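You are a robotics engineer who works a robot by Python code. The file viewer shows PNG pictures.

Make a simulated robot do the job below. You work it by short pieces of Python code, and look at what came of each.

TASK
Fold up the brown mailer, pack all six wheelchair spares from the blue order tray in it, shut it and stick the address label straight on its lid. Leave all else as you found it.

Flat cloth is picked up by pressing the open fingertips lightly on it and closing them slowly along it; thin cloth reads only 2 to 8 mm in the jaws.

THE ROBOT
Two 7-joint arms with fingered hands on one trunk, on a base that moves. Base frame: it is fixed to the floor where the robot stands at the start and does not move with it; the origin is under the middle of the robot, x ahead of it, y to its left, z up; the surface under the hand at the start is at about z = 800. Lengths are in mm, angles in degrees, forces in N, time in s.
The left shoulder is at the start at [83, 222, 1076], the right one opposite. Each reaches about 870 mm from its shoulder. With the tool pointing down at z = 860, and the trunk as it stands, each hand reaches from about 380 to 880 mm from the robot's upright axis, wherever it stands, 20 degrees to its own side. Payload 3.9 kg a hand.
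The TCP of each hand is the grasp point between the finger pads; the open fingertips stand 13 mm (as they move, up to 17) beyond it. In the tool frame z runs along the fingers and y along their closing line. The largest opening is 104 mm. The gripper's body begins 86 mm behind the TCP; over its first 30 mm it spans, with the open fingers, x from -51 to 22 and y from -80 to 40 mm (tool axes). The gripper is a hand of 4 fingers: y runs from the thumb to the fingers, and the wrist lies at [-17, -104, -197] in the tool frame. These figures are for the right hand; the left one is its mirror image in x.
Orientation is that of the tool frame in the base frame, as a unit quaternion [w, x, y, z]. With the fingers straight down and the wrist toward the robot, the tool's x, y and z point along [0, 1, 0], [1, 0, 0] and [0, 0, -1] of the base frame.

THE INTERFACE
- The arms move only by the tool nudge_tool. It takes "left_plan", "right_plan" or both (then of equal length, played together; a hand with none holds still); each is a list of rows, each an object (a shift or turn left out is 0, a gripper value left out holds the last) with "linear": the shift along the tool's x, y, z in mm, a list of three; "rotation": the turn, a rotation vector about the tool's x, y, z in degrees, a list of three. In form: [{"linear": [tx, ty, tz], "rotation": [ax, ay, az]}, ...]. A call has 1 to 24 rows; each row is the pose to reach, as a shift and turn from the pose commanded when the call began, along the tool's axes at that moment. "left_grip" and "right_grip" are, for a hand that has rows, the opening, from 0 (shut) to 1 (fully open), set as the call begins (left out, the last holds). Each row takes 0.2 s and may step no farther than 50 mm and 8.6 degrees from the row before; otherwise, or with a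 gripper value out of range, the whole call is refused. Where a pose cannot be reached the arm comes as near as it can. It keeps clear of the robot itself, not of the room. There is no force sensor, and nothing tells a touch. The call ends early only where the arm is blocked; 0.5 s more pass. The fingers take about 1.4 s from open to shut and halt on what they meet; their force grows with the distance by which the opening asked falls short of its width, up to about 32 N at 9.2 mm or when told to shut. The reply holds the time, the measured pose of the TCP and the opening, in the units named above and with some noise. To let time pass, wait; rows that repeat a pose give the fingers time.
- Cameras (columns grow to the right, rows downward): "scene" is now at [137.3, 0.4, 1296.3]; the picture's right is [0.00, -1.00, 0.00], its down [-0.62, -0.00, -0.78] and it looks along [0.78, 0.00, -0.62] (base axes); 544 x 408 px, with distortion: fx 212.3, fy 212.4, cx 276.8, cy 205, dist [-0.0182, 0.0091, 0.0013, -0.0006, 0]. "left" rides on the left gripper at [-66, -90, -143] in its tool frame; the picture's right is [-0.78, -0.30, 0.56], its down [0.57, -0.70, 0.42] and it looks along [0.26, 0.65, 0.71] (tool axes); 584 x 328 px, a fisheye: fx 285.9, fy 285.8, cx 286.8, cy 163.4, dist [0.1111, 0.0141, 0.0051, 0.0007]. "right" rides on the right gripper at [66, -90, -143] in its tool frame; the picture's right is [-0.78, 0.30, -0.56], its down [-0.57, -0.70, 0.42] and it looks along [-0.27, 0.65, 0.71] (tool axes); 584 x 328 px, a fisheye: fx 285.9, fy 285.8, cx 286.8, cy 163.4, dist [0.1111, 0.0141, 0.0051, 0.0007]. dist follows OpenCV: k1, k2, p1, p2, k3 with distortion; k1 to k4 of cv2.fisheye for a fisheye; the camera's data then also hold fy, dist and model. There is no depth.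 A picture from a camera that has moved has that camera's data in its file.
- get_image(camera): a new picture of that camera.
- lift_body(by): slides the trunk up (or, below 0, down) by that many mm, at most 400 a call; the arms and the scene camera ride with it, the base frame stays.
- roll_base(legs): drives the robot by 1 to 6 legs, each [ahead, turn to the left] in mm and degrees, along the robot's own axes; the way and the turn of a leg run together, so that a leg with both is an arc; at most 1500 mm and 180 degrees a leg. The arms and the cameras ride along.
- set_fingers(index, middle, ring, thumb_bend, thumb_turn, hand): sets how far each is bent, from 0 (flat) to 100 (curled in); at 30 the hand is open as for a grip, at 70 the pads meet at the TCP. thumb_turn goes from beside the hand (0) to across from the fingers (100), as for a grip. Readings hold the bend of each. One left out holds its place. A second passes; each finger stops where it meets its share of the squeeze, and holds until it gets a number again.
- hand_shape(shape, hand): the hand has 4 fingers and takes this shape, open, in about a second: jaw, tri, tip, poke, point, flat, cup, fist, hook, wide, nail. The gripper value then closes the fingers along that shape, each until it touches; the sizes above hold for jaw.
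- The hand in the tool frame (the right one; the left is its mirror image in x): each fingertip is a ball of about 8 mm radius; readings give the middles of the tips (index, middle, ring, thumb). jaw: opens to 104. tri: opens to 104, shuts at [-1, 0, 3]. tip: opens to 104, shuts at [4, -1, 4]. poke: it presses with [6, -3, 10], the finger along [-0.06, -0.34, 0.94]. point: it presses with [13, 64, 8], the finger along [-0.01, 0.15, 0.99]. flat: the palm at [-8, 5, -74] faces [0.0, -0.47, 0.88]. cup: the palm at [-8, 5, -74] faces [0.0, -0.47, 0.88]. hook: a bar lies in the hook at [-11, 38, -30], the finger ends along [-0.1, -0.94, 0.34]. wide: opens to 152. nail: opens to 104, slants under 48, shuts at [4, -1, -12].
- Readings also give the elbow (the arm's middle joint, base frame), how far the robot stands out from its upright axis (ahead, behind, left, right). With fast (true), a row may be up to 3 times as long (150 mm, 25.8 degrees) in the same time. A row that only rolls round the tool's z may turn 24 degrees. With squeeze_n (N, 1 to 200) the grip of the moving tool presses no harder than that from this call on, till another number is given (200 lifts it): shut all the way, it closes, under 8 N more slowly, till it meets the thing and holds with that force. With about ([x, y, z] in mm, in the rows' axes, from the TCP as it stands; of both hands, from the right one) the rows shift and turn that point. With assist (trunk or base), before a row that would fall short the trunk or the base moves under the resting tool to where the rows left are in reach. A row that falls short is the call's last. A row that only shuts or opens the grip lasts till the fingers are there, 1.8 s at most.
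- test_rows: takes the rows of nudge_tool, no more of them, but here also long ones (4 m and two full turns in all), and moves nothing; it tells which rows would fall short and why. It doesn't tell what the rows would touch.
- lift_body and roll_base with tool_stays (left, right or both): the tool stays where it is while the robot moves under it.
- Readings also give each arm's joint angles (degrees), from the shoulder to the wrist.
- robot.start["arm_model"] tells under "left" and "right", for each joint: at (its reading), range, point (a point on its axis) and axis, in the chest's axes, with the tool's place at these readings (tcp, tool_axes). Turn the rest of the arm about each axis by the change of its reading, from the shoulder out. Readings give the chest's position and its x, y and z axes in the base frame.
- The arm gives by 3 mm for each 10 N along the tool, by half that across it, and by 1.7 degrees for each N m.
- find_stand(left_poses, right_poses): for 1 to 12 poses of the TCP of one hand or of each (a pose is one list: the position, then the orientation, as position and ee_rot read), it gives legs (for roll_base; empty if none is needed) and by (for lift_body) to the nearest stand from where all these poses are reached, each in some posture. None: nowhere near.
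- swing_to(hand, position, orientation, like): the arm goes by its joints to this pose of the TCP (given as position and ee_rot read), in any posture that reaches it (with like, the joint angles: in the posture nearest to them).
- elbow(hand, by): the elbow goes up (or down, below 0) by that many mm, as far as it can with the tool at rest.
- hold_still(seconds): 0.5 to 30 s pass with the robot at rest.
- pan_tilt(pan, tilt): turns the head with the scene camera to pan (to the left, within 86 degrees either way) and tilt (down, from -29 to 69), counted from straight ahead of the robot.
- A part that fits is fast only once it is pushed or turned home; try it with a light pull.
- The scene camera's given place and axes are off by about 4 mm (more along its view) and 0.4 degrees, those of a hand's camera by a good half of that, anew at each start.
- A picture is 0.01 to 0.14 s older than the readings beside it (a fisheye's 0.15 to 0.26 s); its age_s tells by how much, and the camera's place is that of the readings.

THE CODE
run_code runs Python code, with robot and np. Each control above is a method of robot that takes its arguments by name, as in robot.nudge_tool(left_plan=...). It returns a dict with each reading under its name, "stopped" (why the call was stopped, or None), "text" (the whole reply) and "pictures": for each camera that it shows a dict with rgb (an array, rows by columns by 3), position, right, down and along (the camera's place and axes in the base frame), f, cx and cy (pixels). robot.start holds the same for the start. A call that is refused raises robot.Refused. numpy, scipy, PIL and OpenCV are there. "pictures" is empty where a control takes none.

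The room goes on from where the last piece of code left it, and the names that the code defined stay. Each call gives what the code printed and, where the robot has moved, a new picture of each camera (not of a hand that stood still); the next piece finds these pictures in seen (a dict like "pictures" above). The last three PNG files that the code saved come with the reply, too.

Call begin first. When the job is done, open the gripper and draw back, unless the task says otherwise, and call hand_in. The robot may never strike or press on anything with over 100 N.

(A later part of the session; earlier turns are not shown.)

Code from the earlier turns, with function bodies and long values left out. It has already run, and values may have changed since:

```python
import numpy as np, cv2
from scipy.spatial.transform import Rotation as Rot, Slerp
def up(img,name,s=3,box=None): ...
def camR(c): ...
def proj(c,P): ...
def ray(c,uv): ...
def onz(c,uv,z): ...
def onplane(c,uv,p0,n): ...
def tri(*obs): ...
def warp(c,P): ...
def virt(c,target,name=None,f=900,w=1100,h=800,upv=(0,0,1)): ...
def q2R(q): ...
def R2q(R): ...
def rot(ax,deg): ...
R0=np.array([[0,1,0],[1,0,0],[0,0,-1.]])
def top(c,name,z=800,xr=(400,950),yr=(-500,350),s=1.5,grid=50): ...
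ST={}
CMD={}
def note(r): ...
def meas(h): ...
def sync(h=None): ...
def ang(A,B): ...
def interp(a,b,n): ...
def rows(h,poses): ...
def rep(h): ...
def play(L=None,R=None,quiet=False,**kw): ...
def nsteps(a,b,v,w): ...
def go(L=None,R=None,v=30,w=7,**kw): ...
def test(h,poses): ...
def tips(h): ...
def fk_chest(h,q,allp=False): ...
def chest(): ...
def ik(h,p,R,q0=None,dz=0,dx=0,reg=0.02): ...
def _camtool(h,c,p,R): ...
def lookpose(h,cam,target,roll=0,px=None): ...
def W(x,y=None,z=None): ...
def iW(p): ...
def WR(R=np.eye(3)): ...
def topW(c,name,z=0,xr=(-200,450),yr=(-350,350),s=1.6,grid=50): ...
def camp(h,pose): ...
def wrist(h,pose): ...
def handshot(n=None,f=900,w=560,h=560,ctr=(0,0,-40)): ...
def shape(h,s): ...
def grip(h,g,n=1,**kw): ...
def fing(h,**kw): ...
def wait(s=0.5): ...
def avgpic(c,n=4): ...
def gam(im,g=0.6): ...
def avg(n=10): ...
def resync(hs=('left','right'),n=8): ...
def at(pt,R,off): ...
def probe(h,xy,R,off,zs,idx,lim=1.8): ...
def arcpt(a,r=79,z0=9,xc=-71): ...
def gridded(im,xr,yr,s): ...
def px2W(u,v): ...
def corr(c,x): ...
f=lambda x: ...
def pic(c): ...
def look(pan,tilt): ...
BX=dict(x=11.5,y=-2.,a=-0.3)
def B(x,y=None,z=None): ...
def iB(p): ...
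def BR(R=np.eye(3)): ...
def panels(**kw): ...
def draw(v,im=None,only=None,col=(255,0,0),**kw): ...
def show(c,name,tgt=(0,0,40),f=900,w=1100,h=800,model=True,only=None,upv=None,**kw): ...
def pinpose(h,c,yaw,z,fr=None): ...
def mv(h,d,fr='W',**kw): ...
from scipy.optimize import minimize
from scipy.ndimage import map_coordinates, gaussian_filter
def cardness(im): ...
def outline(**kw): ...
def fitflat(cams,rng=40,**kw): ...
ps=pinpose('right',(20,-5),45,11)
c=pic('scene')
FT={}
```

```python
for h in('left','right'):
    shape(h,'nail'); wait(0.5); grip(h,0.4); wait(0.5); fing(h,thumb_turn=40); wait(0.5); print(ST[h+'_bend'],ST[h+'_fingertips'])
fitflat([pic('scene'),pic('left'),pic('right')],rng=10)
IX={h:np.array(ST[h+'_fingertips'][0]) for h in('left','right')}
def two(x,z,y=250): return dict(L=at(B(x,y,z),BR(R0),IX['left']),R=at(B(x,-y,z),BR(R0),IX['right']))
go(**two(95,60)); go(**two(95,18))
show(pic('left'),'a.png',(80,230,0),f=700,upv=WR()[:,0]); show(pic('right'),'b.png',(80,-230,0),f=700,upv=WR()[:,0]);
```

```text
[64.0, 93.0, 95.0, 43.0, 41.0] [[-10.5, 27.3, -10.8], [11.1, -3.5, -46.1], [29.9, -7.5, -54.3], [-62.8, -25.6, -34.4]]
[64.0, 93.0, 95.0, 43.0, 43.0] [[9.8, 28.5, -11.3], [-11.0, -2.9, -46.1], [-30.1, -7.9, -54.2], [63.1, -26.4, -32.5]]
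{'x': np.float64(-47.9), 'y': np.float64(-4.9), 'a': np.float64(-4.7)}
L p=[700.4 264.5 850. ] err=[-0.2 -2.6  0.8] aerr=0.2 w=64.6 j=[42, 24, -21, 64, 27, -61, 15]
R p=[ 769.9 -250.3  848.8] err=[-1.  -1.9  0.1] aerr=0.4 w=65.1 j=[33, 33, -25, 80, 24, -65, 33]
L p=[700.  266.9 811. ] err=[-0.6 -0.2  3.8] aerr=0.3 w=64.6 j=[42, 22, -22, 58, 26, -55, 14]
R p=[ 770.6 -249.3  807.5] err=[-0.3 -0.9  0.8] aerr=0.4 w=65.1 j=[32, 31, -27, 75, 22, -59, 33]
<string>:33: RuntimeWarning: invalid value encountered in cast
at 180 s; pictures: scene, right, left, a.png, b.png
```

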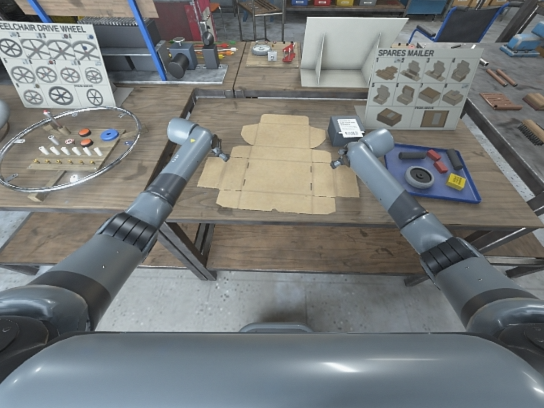

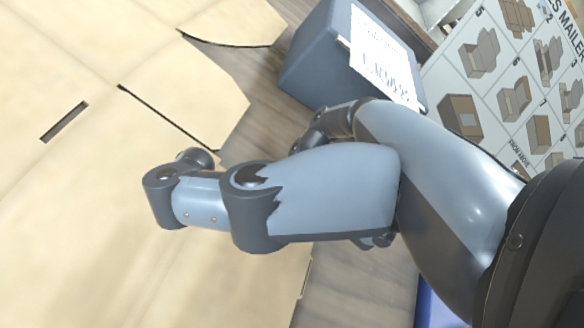

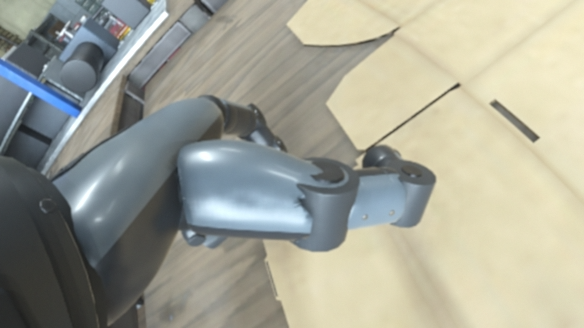

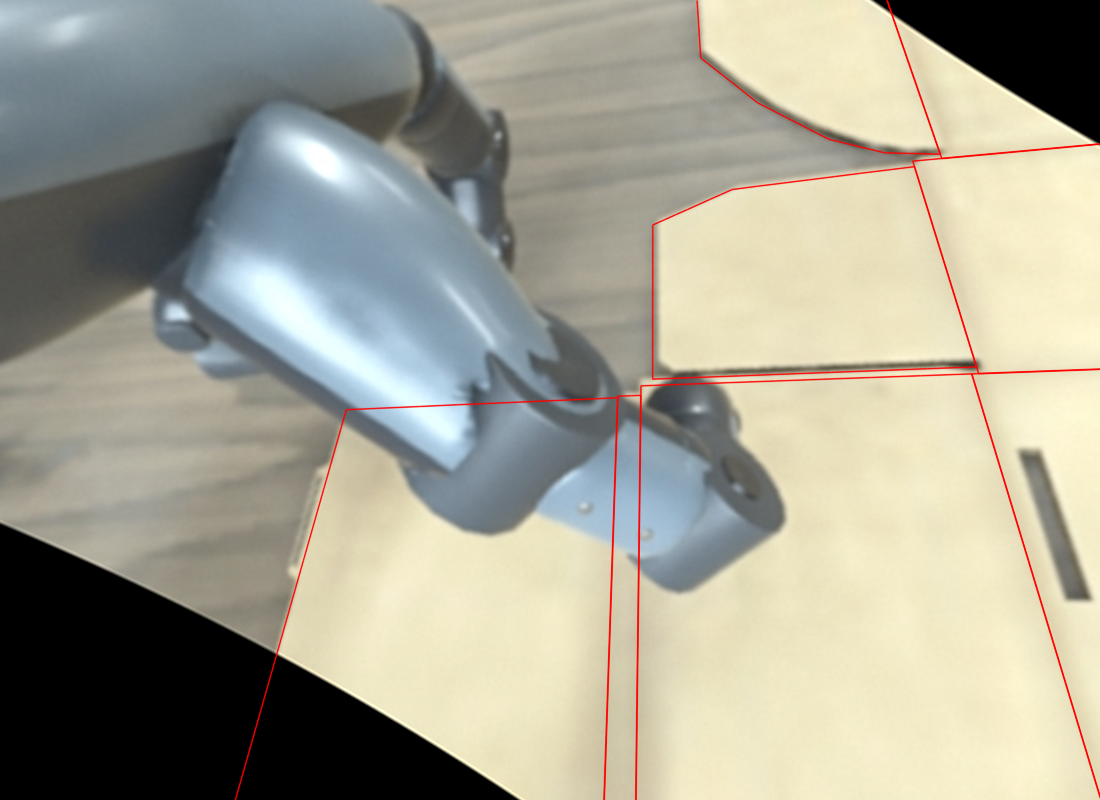

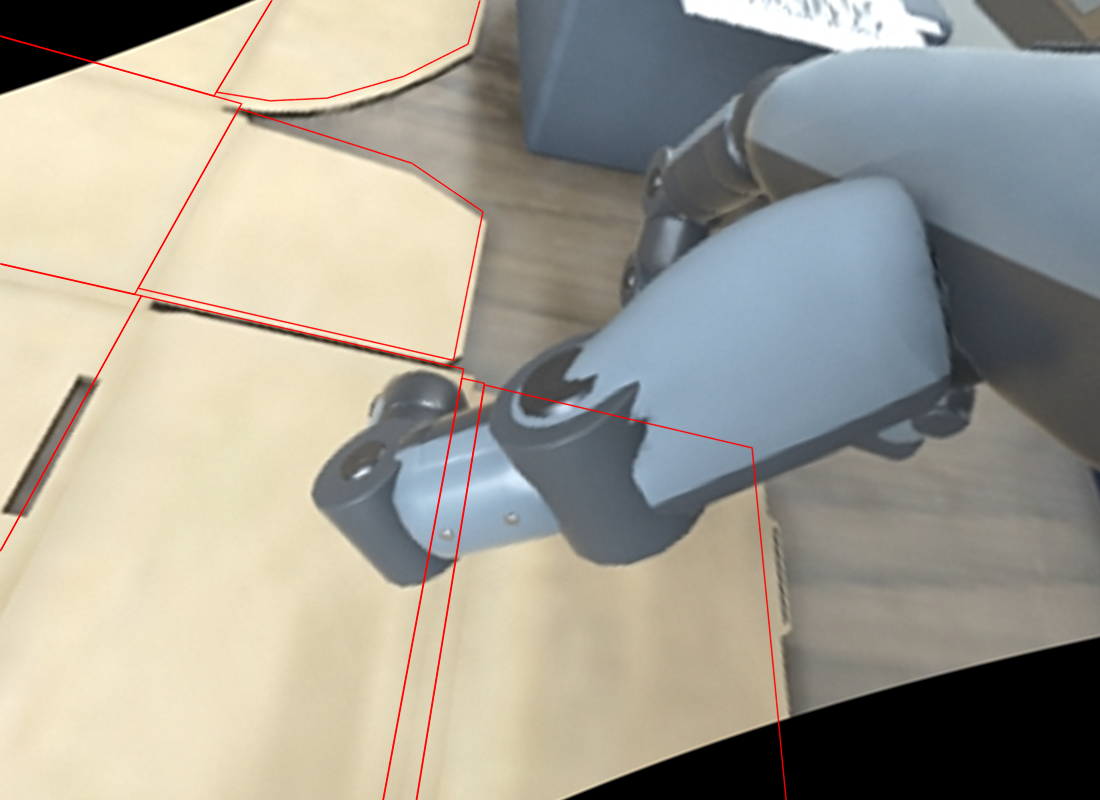

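```python
def recal(hs=('left','right'),n=6):
    base={h:CMD[h] for h in hs}; E={h:[] for h in hs}; Q={h:[] for h in hs}
    D=[(2,0,2),(0,2,4),(-2,0,2),(0,-2,4),(2,2,6),(0,0,0)]
    for d in D[-n:]:
        go(**{h[0].upper():(base[h][0]+d,base[h][1]) for h in hs},quiet=True)
        for h in hs: E[h].append(meas(h)[0]-CMD[h][0]); Q[h].append(meas(h)[1])
    for h in hs:
        e=np.mean(E[h],0); Rm=Rot.from_matrix(Q[h]).mean().as_matrix(); print('recal',h,e,np.std(E[h],0),round(ang(Rm,CMD[h][1]),2)); CMD[h]=(CMD[h][0]+e,Rm)
recal()
for z in (13,11.5,10,9):
    go(**two(95,z),quiet=True); print(z,iB(tips('left')[0]),iB(tips('right')[0]))
go(**two(84,9.5),v=3)
print(iB(tips('left')[0]),iB(tips('right')[0]))
BX.update(x=-100,y=-5,a=-2.5); go(**two(84,9.5),v=6)
print(iB(tips('left')[0]),iB(tips('right')[0]))
c=pic('scene'); fitflat([c,pic('left'),pic('right')],rng=20); show(c,'a.png',(50,0,0),f=1000); print(iB(tips('left')[0]),iB(tips('right')[0]))
```

```text
recal left [-0.3 -1.2  1.6] [0.5 1.  0.7] 0.37
recal right [-0.8 -0.9  0.5] [0.8 0.9 0.2] 0.37
13 [ 94.1 249.4  12.8] [  94.8 -249.3   12.9]
11.5 [ 94.4 249.3  10.6] [  94.2 -250.6   11. ]
10 [ 95.1 249.2   9.6] [  94.3 -250.4    9.9]
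9 [ 95.4 249.    9.4] [  94.8 -249.8    9.7]
L p=[688.8 265.2 798.3] err=[-0.9 -0.4 -0.4] aerr=0.3 w=64.6 j=[39, 23, -22, 60, 26, -55, 14]
R p=[ 759.1 -250.1  797.9] err=[-0.9 -0.2 -0.3] aerr=0.5 w=65.1 j=[30, 31, -28, 76, 21, -60, 35]
[ 83.1 249.6   9. ] [  83.2 -250.2    9.1]
L p=[628.2 253.8 799.6] err=[-0.4 -0.9  0.9] aerr=0.1 w=64.8 j=[26, 25, -19, 81, 20, -62, 21]
R p=[ 718.5 -257.   798.8] err=[-0.2  0.7  0.6] aerr=0.7 w=65.8 j=[22, 34, -27, 88, 20, -62, 35]
[ 84.7 249.2  11.5] [  84.  -249.5   10. ]
{'x': np.float64(-75.8), 'y': np.float64(0.5), 'a': np.float64(-7.56)}
[ 39.2 247.   11.5] [  82.5 -249.7   10. ]
at 190 s; pictures: scene, right, left, a.png
```

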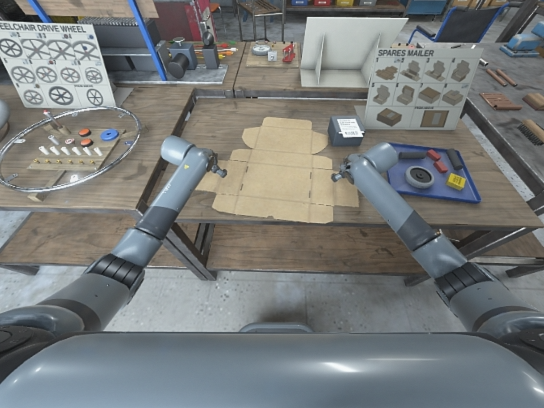

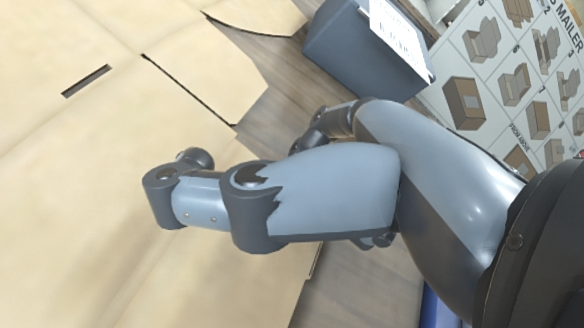

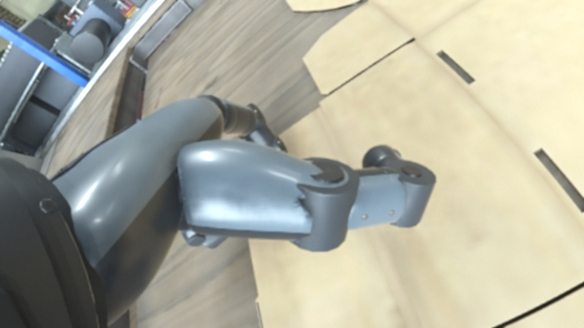

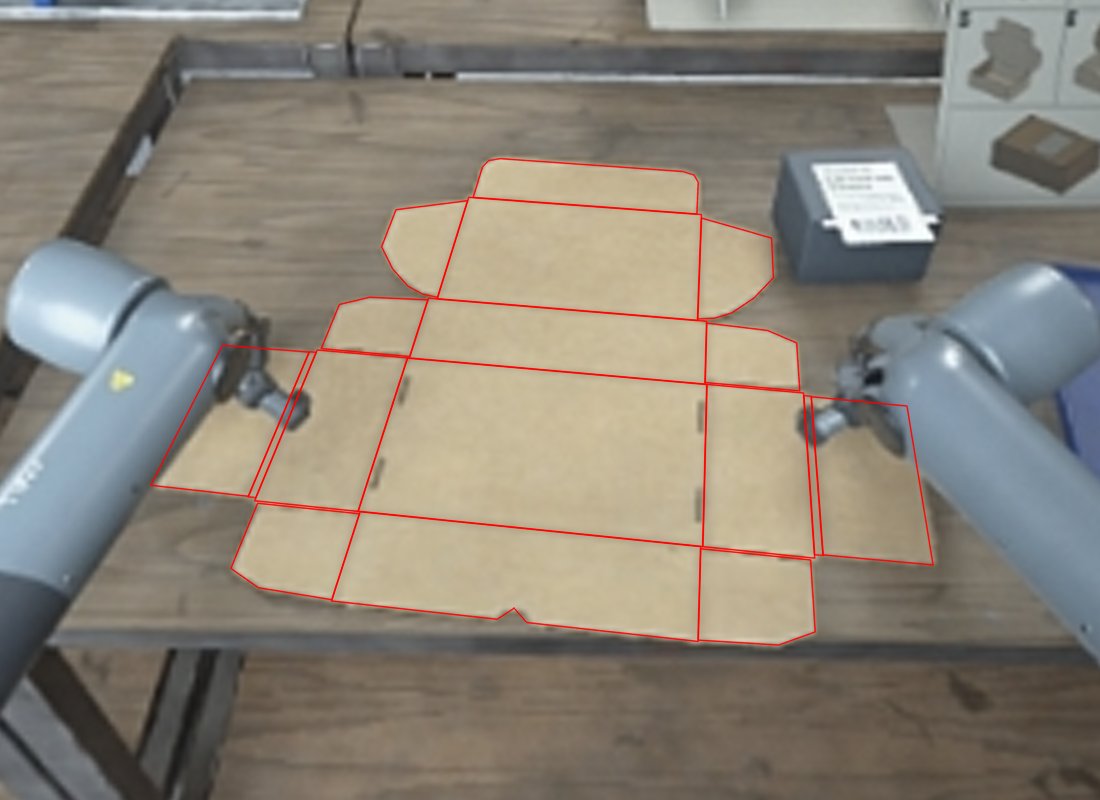

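```python
mv('left',(0,0,15),quiet=True); go(L=two(97,25)['L'],quiet=True)
for z in (11,9,8,7,6):
    go(L=two(97,z)['L'],quiet=True); print(z,iB(tips('left')[0]),ST['left_fingertips'][0])
go(**two(84,6.5),v=3)
print(iB(tips('left')[0]),iB(tips('right')[0]))
BX.update(x=-105,y=0,a=-3); go(**two(84,6.5),v=6)
c=pic('scene'); fitflat([c,pic('left'),pic('right')],rng=20); show(c,'a.png',(50,0,0),f=1000); print(iB(tips('left')[0]),iB(tips('right')[0]))
```

```text
11 [ 96.1 250.8  11.6] [-10.4, 27.0, -11.1]
9 [ 96.  250.4   9.1] [-10.4, 27.0, -11.1]
8 [ 96.2 250.4   8.9] [-10.4, 27.0, -11.1]
7 [ 94.8 251.1   7.6] [-10.4, 27.0, -11.1]
6 [ 96.2 251.5   7.9] [-9.9, 28.1, -11.7]
L p=[673.9 264.5 797.1] err=[-0.6  1.1  1.4] aerr=0.2 w=64.6 j=[36, 24, -22, 65, 28, -56, 12]
R p=[ 717.8 -254.9  795.5] err=[-1.2  0.1  0.3] aerr=0.1 w=64.8 j=[22, 32, -27, 87, 16, -63, 40]
[ 83.9 252.3   7.4] [  81.9 -249.5    7.7]
L p=[625.5 258.6 797.6] err=[0.5 0.2 1.9] aerr=0.3 w=64.8 j=[25, 26, -20, 81, 20, -61, 20]
R p=[ 709.5 -254.2  797.1] err=[-1.1  0.6  1.9] aerr=0.4 w=64.7 j=[21, 34, -27, 90, 19, -62, 36]
{'x': np.float64(-103.6), 'y': np.float64(-0.7), 'a': np.float64(-3.51)}
[ 81.2 252.7   8. ] [  82.6 -247.9    9.4]
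at 199 s; pictures: scene, right, left, a.png
```

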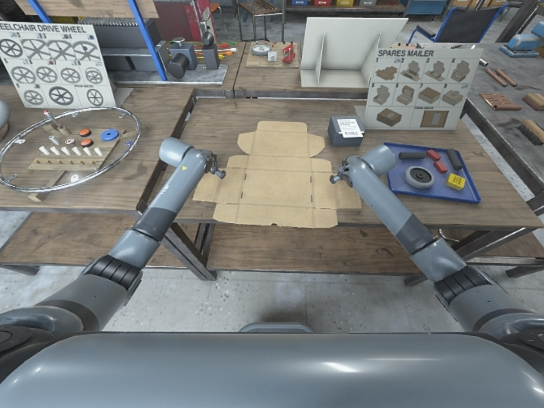

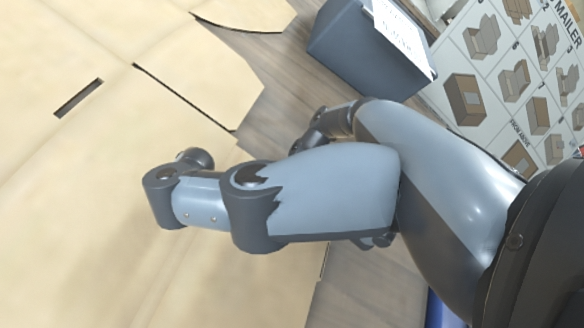

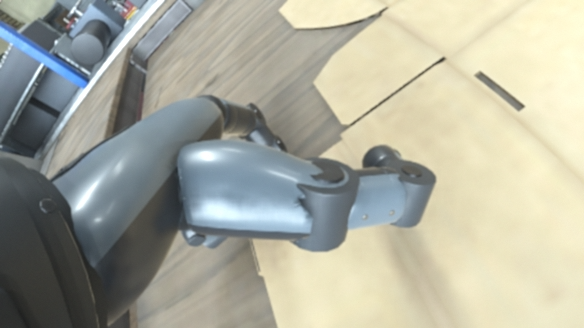

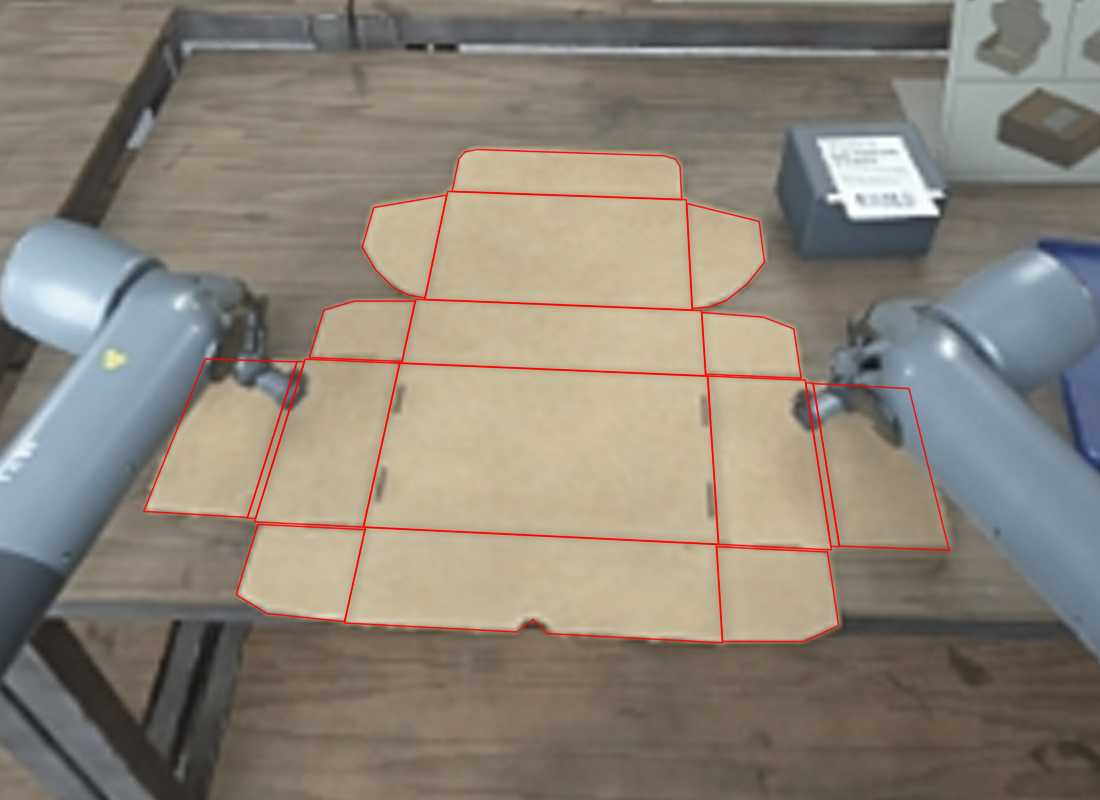

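```python
BX.update(x=-183,y=0,a=-1.2); go(**two(83,6.5),v=6)
c=pic('scene'); fitflat([c,pic('left'),pic('right')],rng=10); show(c,'a.png',(50,0,0),f=900); print(iB(tips('left')[0]),iB(tips('right')[0]))
```

```text
L p=[539.1 241.7 796.2] err=[-0.4  0.3  0.5] aerr=0.3 w=64.8 j=[9, 28, -18, 102, 15, -67, 24]
R p=[ 641.4 -268.5  796.5] err=[0.2 0.3 1.3] aerr=0.3 w=64.8 j=[9, 39, -26, 106, 17, -65, 38]
{'x': np.float64(-182.4), 'y': np.float64(-0.4), 'a': np.float64(-1.55)}
[ 80.9 252.4   6.5] [  83.6 -248.4    8.7]
at 202 s; pictures: scene, right, left, a.png
```

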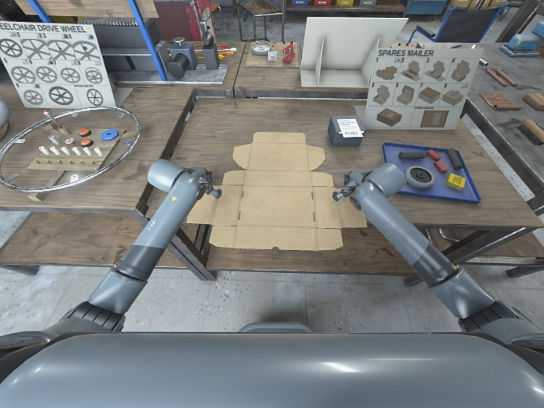

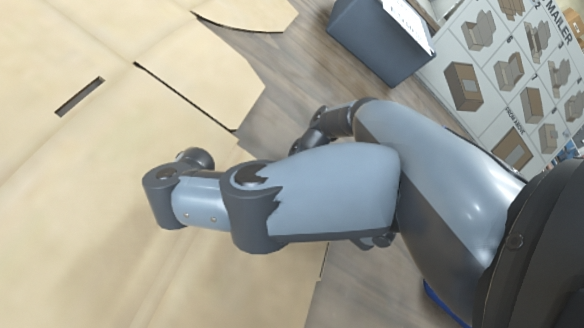

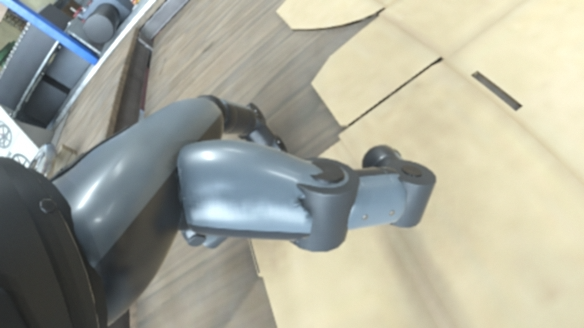

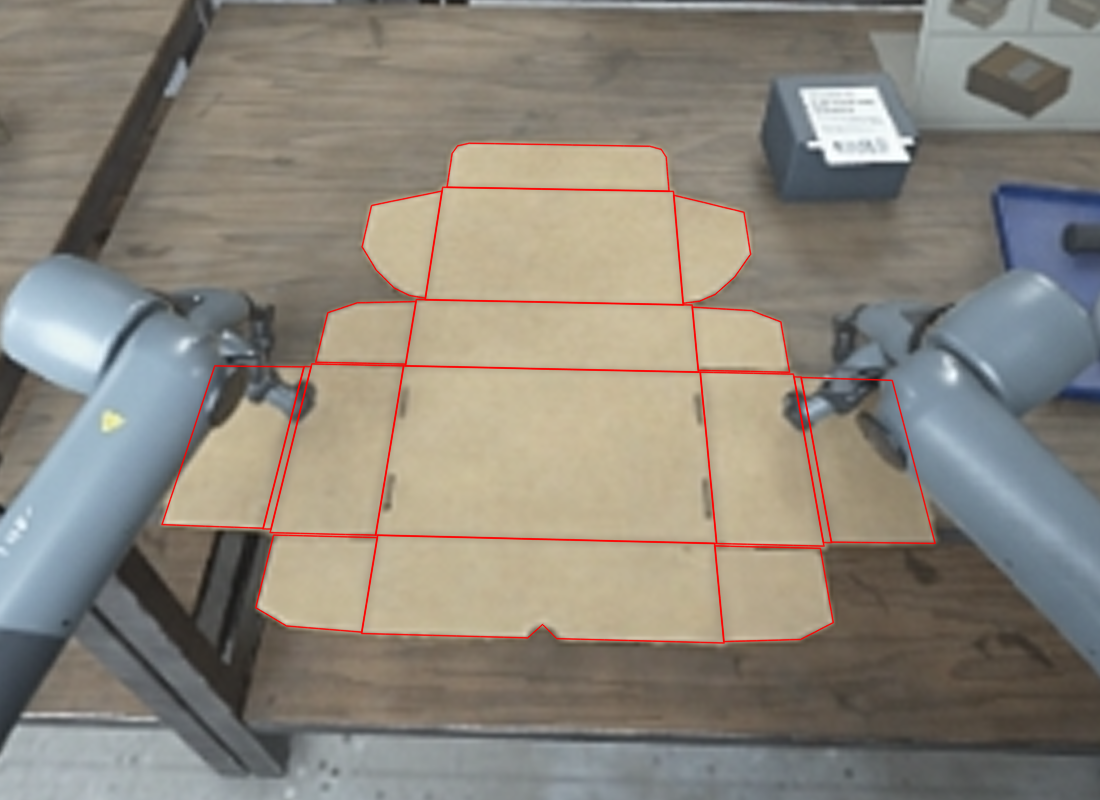

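```python
go(**two(92,8),quiet=True); go(**two(92,90),quiet=True)
shape('right','tip'); wait(1.0); grip('right',0.85); wait(0.5); print(ST['right_fingertips'])
fing('left',index=0,middle=0,ring=0,thumb_turn=100); wait(1.0); print(ST['left_bend'],ST['left_fingertips'])
th=np.array(ST['left_fingertips'][3])
def fpose(t,r=64,y=85,off=9.5):
    a=np.radians(t); p=np.array([-82-r*np.cos(a)-off*np.sin(a),y,2+r*np.sin(a)-off*np.cos(a)])
    return at(B(p),BR(rot('y',-np.interp(t,[0,90],[22,10]))@R0),th)
q=None
for t,r in [(-8,100),(-8,66),(0,66),(45,62),(90,60),(130,60)]:
    ps=fpose(t,r); q,e=ik('left',*ps,q); print(t,q,round(e,1),iB(ps[0]+np.array(ST['left_fingertips'])@ps[1].T)[[0,2]].ravel())
ps=pinpose('right',(0,-55),70,11); print(iB(ps[0]+np.array(ST['right_fingertips'])@ps[1].T), ik('right',*ps))
```

```text
[[10.6, 50.3, 4.3], [-11.6, -3.3, -46.7], [-30.2, -6.3, -53.9], [-0.4, -53.2, 3.2]]
[11.0, 34.0, 43.0, 43.0, 99.0] [[-15.2, 85.0, -17.3], [10.5, 57.9, -7.3], [34.3, 47.5, -10.5], [-2.6, -30.5, -12.8]]
-8 [-22.7  32.7 -50.6 120.4 -54.4 -50.6  75.2] 0.0 [ -74.3   72.4   26.1 -106.5  121.9    5.8]
-8 [-17.4  30.8 -49.3 118.6 -48.5 -51.6  71.5] 0.0 [-40.6  72.4  30.8 -72.9 121.9  10.5]
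0 [-17.6  31.1 -49.5 120.5 -47.8 -52.8  70.3] 0.0 [-42.6  72.4  39.9 -74.8 121.9  19.6]
45 [-11.   30.  -48.5 128.5 -31.8 -65.7  57.6] 0.0 [-22.8  72.4  75.3 -56.9 121.9  58.4]
90 [ -0.6  26.  -44.  126.7 -17.1 -75.8  50.1] 0.0 [ 21.5  72.4  86.5 -14.3 121.9  73.3]
130 [  4.9  24.2 -41.7 119.5 -13.2 -73.6  49.4] 0.0 [ 62.3  72.4  78.6  26.5 121.9  65.3]
[[  12.5   -4.5   11. ]
 [  14.9  -63.    61.4]
 [  31.3  -72.2   68.6]
 [ -12.5 -105.5   11. ]] (array([ 23.2,  32.1, -35.4, 105.6,  55. , -67.8, -23.4]), 0.014751246237685657)
at 210 s; pictures: scene, right, left
```

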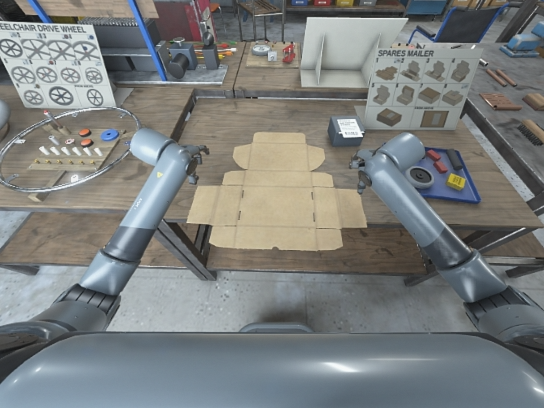

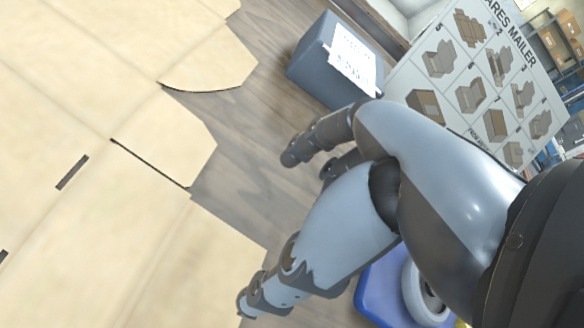

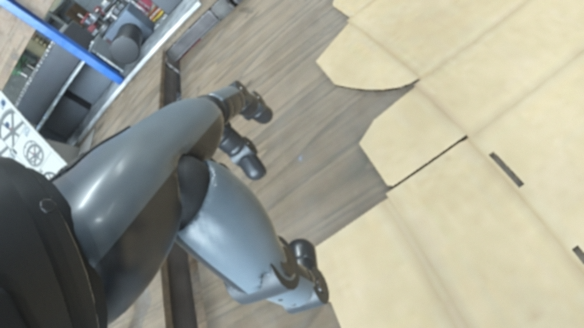

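```python
wait(0.5); print(ST['left_bend'])
fing('left',index=0,middle=0,ring=0); wait(1.0); print(ST['left_bend'],ST['left_fingertips'])
def pin(h,c,yaw,press=4,hover=50,z=11):
    ps=pinpose(h,c,yaw,z); k=h[0].upper()
    go(**{k:[(ps[0]+[0,0,hover],ps[1]),(ps[0]+[0,0,4],ps[1])]},quiet=True)
    go(**{k:(ps[0]+[0,0,-press],ps[1])},v=3); print(iB(tips(h))[[0,3]].ravel())
pin('right',(0,-55),70,4,hover=70)
th=np.array(ST['left_fingertips'][3])
a=fpose(-8,105)
go(L=[(a[0]+[0,0,90],a[1]),a]); print(iB(tips('left')))
show(pic('scene'),'a.png',(-50,0,0),f=900);
```

```text
[3.0, 24.0, 28.0, 41.0, 99.0]
[0.0, 0.0, 1.0, 41.0, 99.0] [[-17.4, 96.9, -25.2], [11.3, 104.9, -19.3], [39.0, 97.5, -23.9], [-2.6, -30.5, -12.8]]
R p=[554.8 -77.4 814. ] err=[1.9 1.2 3.2] aerr=0.4 w=87.3 j=[26, 36, -40, 105, 58, -64, -21]
[  14.9   -3.8   10.1  -11.5 -104.9   11.4]
L p=[370.5  32.  779.2] err=[-1.   0.3  1.7] aerr=0.3 w=112.9 j=[-31, 24, -45, 120, -57, -44, 67]
[[ -71.8   70.6   38.4]
 [ -61.8   99.7   37.3]
 [ -70.8  127.    37.6]
 [-185.6   85.4  -20.2]]
at 220 s; pictures: scene, right, left, a.png
```

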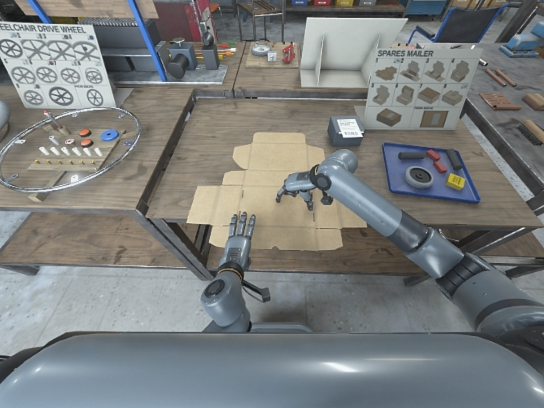

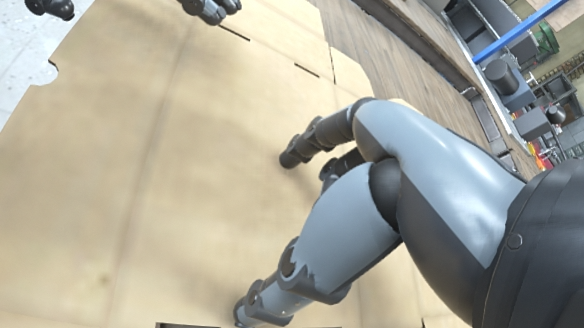

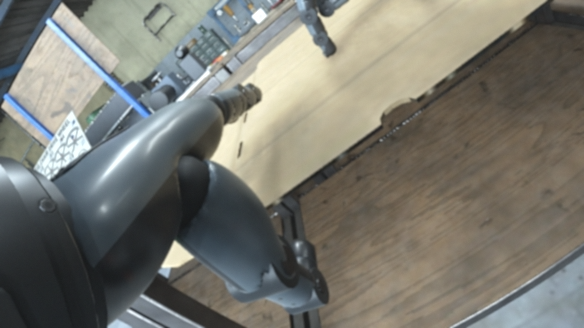

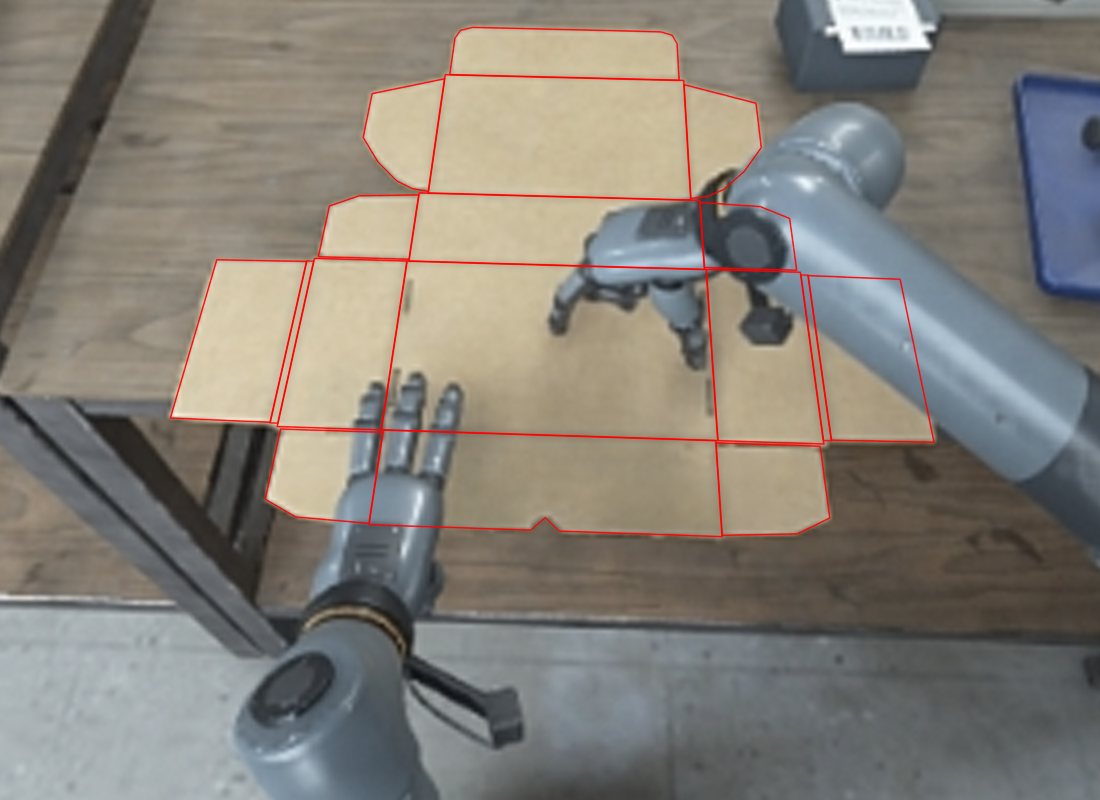

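```python
go(L=fpose(-8,66),v=12)
play(L=[fpose(t,np.interp(t,[0,45,90],[66,62,60])) for t in np.arange(-4,91,4.7)])
print(iB(tips('left')[3]),ST['left_fingertips'][3],iB(tips('right'))[[0,3]].ravel())
show(pic('scene'),'a.png',(-50,0,0),f=900,F=90);
```

```text
L p=[409.4  38.7 783.2] err=[-0.  -0.4  0.2] aerr=0.4 w=112.9 j=[-24, 22, -44, 118, -50, -46, 62]
L p=[461.2  49.4 853.4] err=[-0.9 -0.  -1.3] aerr=0.3 w=116.1 j=[-6, 15, -39, 126, -21, -74, 39]
[-95.2  84.   59.5] [-3.7, -33.5, -12.0] [  16.4   -2.5   11.3  -10.4 -103.5   13.6]
at 226 s; pictures: scene, left, a.png
```

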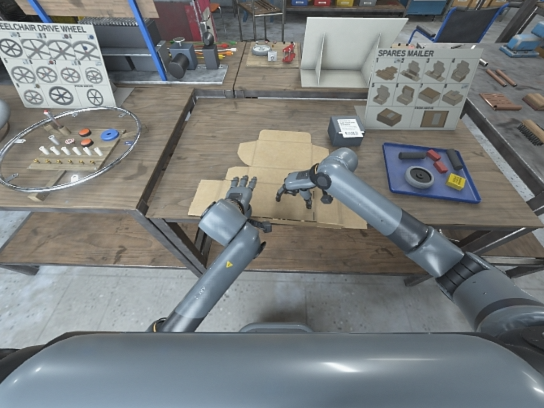

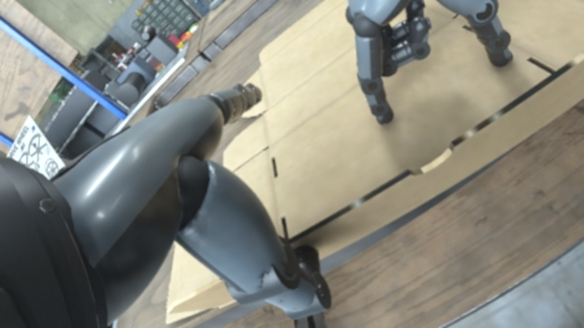

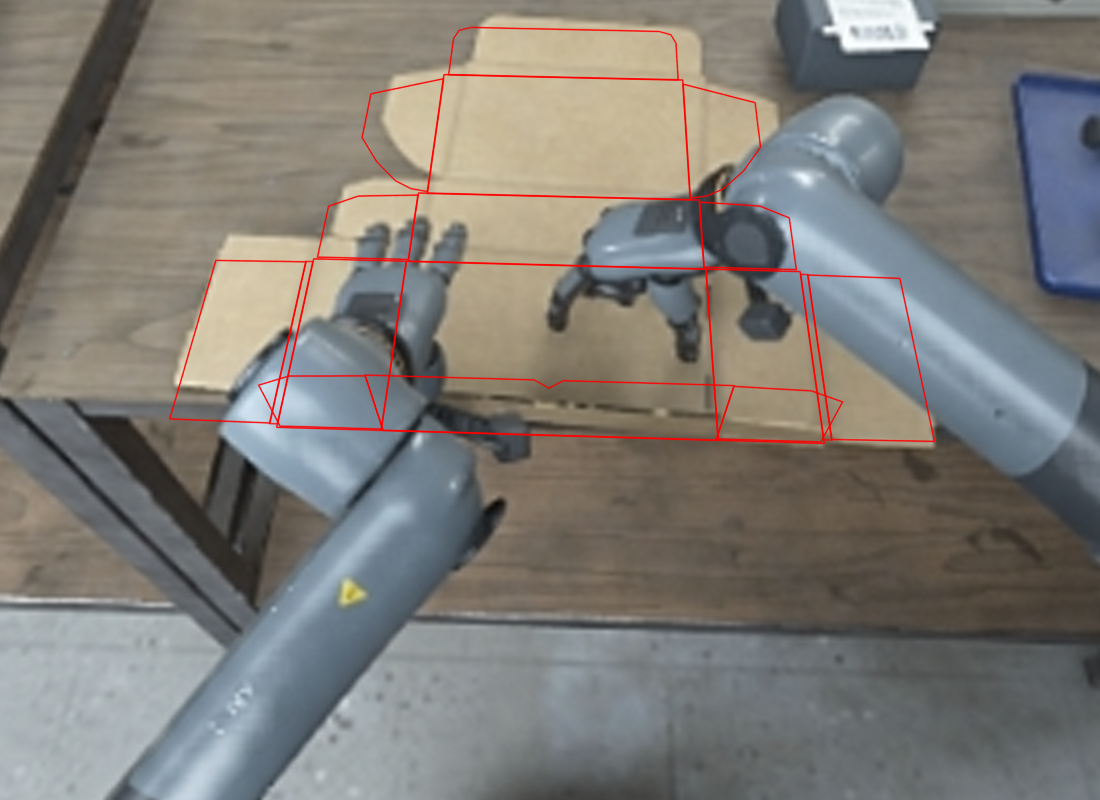

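```python
c=pic('scene'); cl=pic('left'); cr=pic('right')
fitflat([c,cl],rng=20,F=80)
def angfit(c,uv,panel,loc,key,rng=(-10,200),**kw):
    best=[]
    for a in np.arange(rng[0],rng[1],0.5):
        k=dict(kw); k[key]=a; T=panels(**k)[panel][0]; p=B(T[0]+T[1]@np.array([loc[0],loc[1],0.]))
        best.append((np.linalg.norm(proj(c,p)-uv),a))
    return min(best)
show(cl,'a.png',(-70,0,20),f=600,upv=WR()[:,0],F=80); up(cr,'b.png',2)
mv('left',(-40,0,-10),v=8); wait(1)
show(pic('left'),'c.png',(-70,0,20),f=600,upv=WR()[:,0],F=55);
```

```text
{'x': np.float64(-170.2), 'y': np.float64(-1.0), 'a': np.float64(-5.2)}
L p=[423.4  40.4 845.2] err=[ 0.3 -0.3  0.5] aerr=0.3 w=112.9 j=[-13, 18, -43, 130, -26, -72, 42]
at 229 s; pictures: scene, left, a.png, b.png, c.png
```

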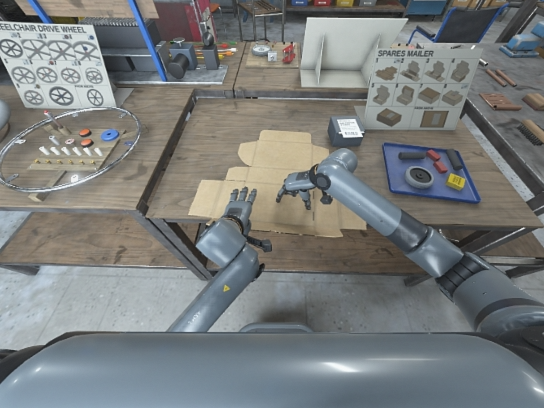

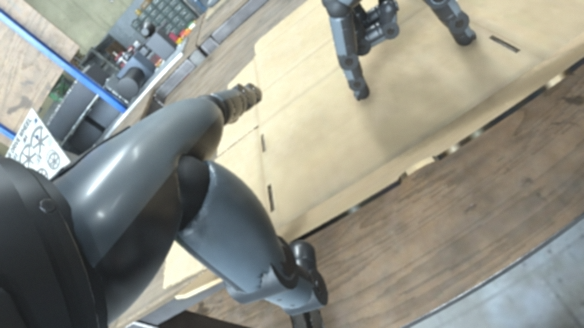

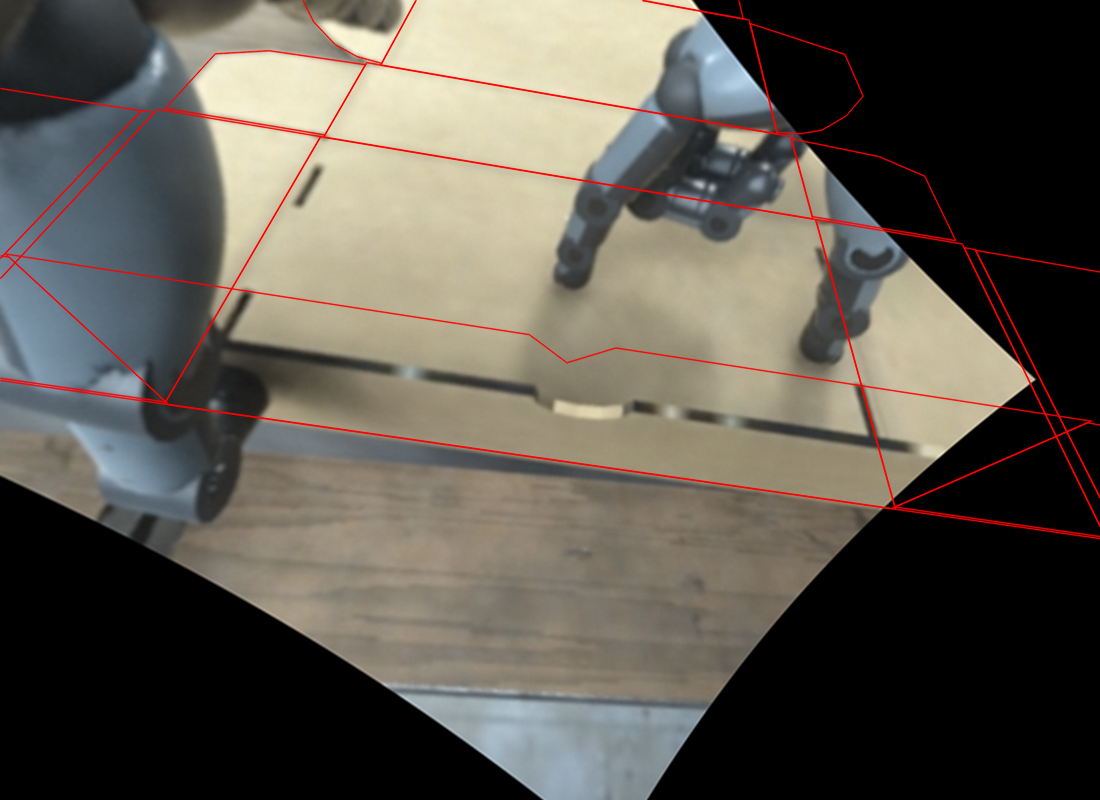

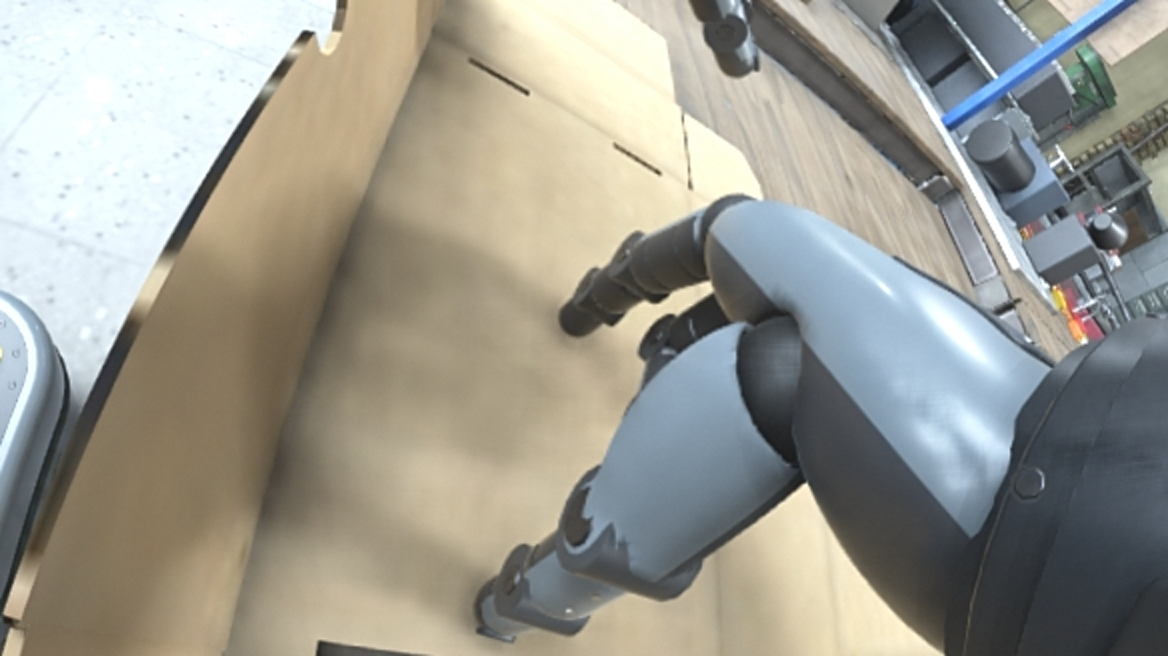

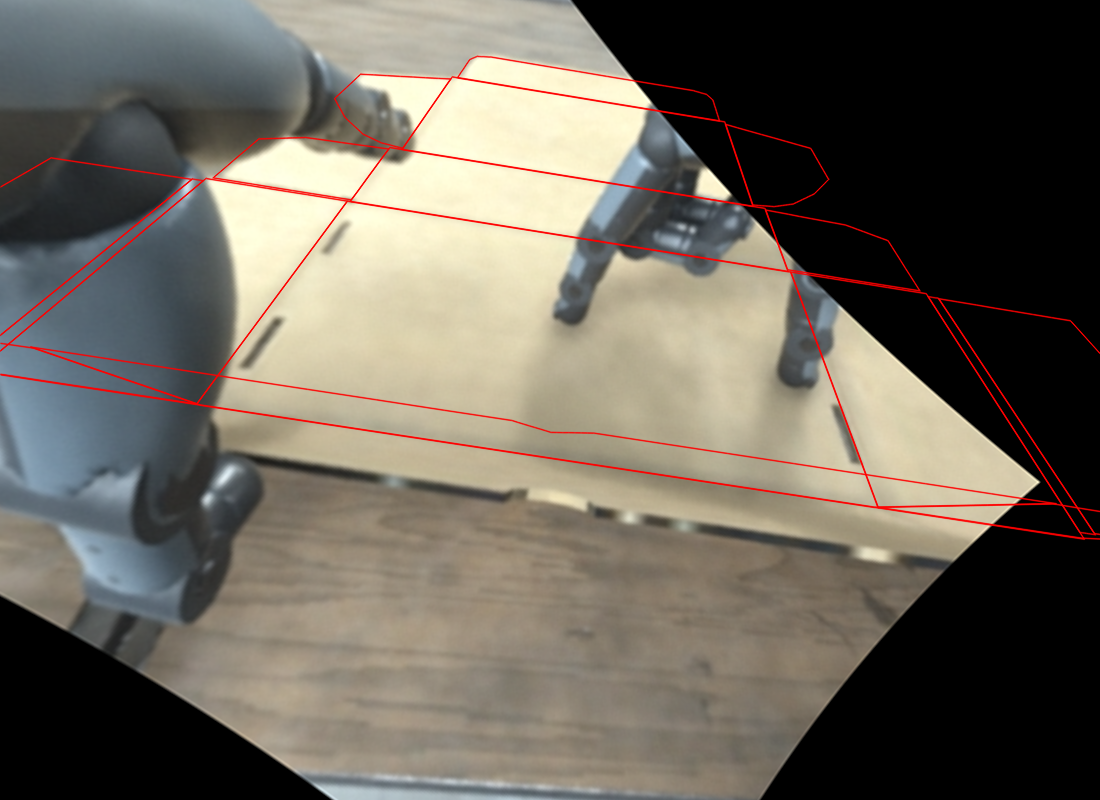

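```python
v=show(cl,None,(-70,0,20),f=600,upv=WR()[:,0]); print('max',angfit(v,(535,388),'F',(77,-10),'F'))
v=show(pic('left'),None,(-70,0,20),f=600,upv=WR()[:,0]); print('now',angfit(v,(510,492),'F',(77,-10),'F'))
mv('left',(-30,0,-5),v=8); wait(2)
v=show(pic('left'),'a.png',(-100,0,20),f=600,upv=WR()[:,0],F=40,only=['F','base'])
print(iB(tips('right'))[[0,3]].ravel())
```

```text
max (np.float64(14.115971469503007), np.float64(70.5))
now (np.float64(9.718803856190588), np.float64(42.5))
L p=[393.   35.  842.3] err=[-0.8  0.8  2.6] aerr=0.3 w=113.5 j=[-19, 20, -46, 133, -31, -70, 43]
[   1.6   -1.5    9.9  -17.8 -103.8   10.2]
at 232 s; pictures: scene, right, left, a.png
```

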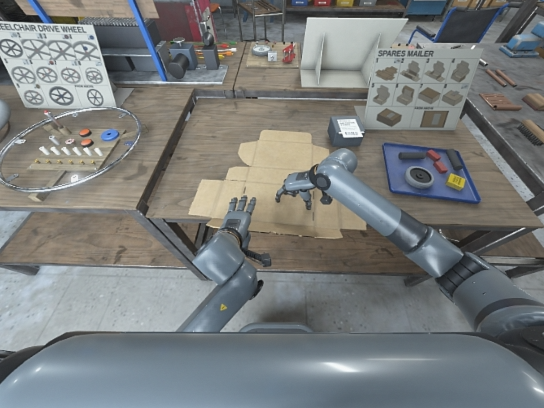

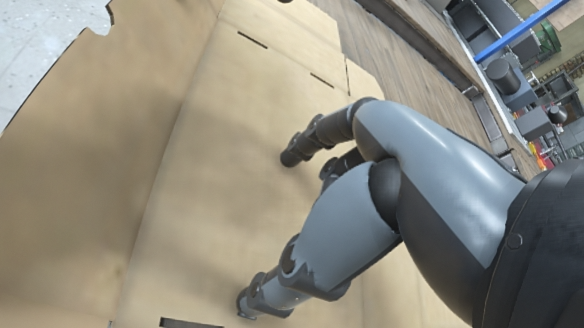

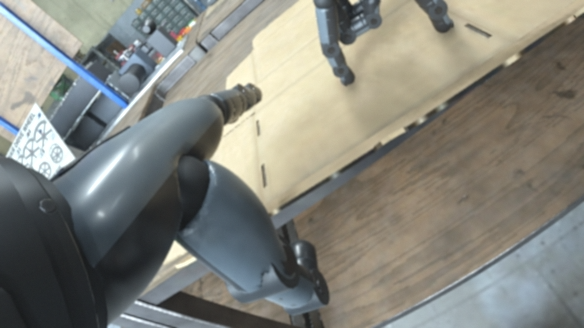

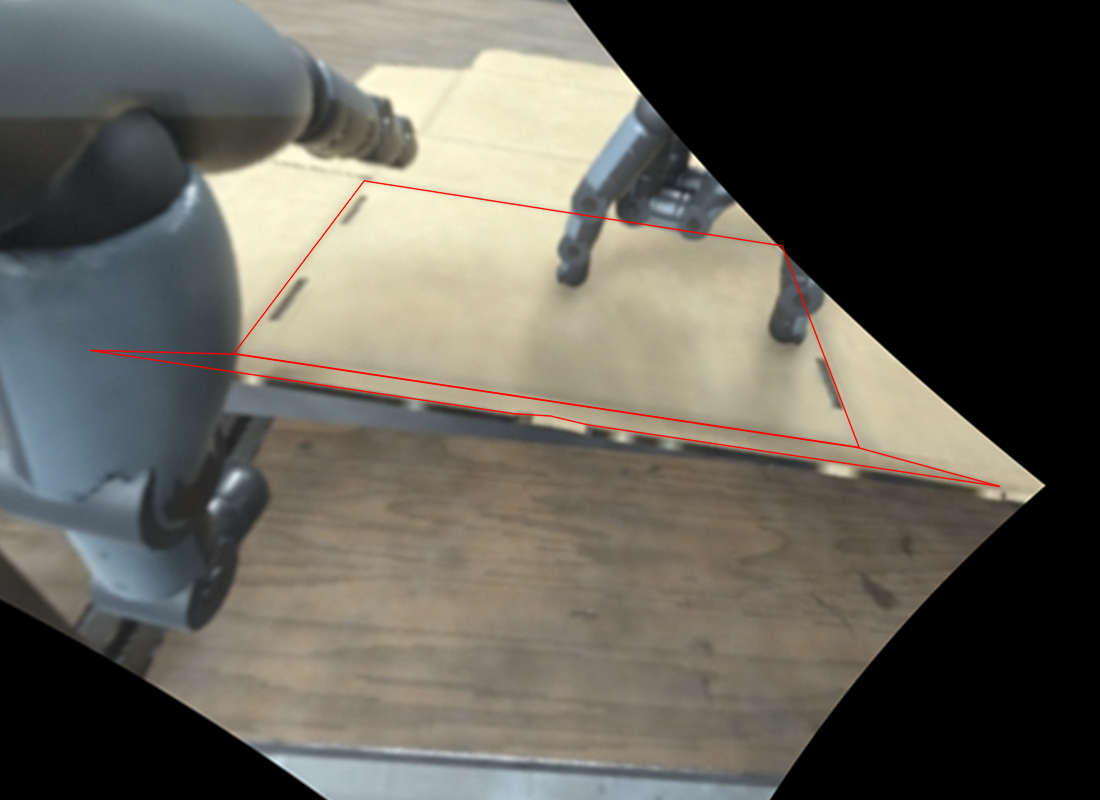

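```python
mv('right',(0,0,12),quiet=True)
pin('right',(10,-62),75,8,hover=12)
a=fpose(30,62,55)
go(L=[fpose(30,100,55),a],v=15)
play(L=[fpose(t,60,55) for t in np.arange(35,91,5)])
c=pic('scene'); cl=pic('left'); fitflat([c,cl],rng=10,F=80)
print(iB(tips('left')[3]),ST['left_fingertips'][3],iB(tips('right'))[[0,3]].ravel())
show(cl,'a.png',(-70,0,20),f=600,upv=WR()[:,0],F=88,only=['F','base']);
```

```text
R p=[572.8 -81.3 813. ] err=[0.3 1.8 5.9] aerr=0.3 w=87.1 j=[29, 36, -39, 101, 62, -64, -25]
[  18.9   -9.    10.2    1.2 -113.8    9.9]
L p=[434.6  19.8 822.9] err=[-0.5 -0.4  0.9] aerr=0.3 w=113.6 j=[-16, 20, -46, 123, -36, -57, 48]
L p=[482.   25.  854.4] err=[-1.  -1.4 -0.3] aerr=0.3 w=116.5 j=[-2, 14, -41, 122, -19, -74, 38]
{'x': np.float64(-165.9), 'y': np.float64(0.0), 'a': np.float64(-7.92)}
[-101.8   48.2   59.9] [-2.1, -33.3, -11.5] [  15.8  -10.3   11.     4.2 -112.1   10.8]
at 240 s; pictures: scene, right, left, a.png
```

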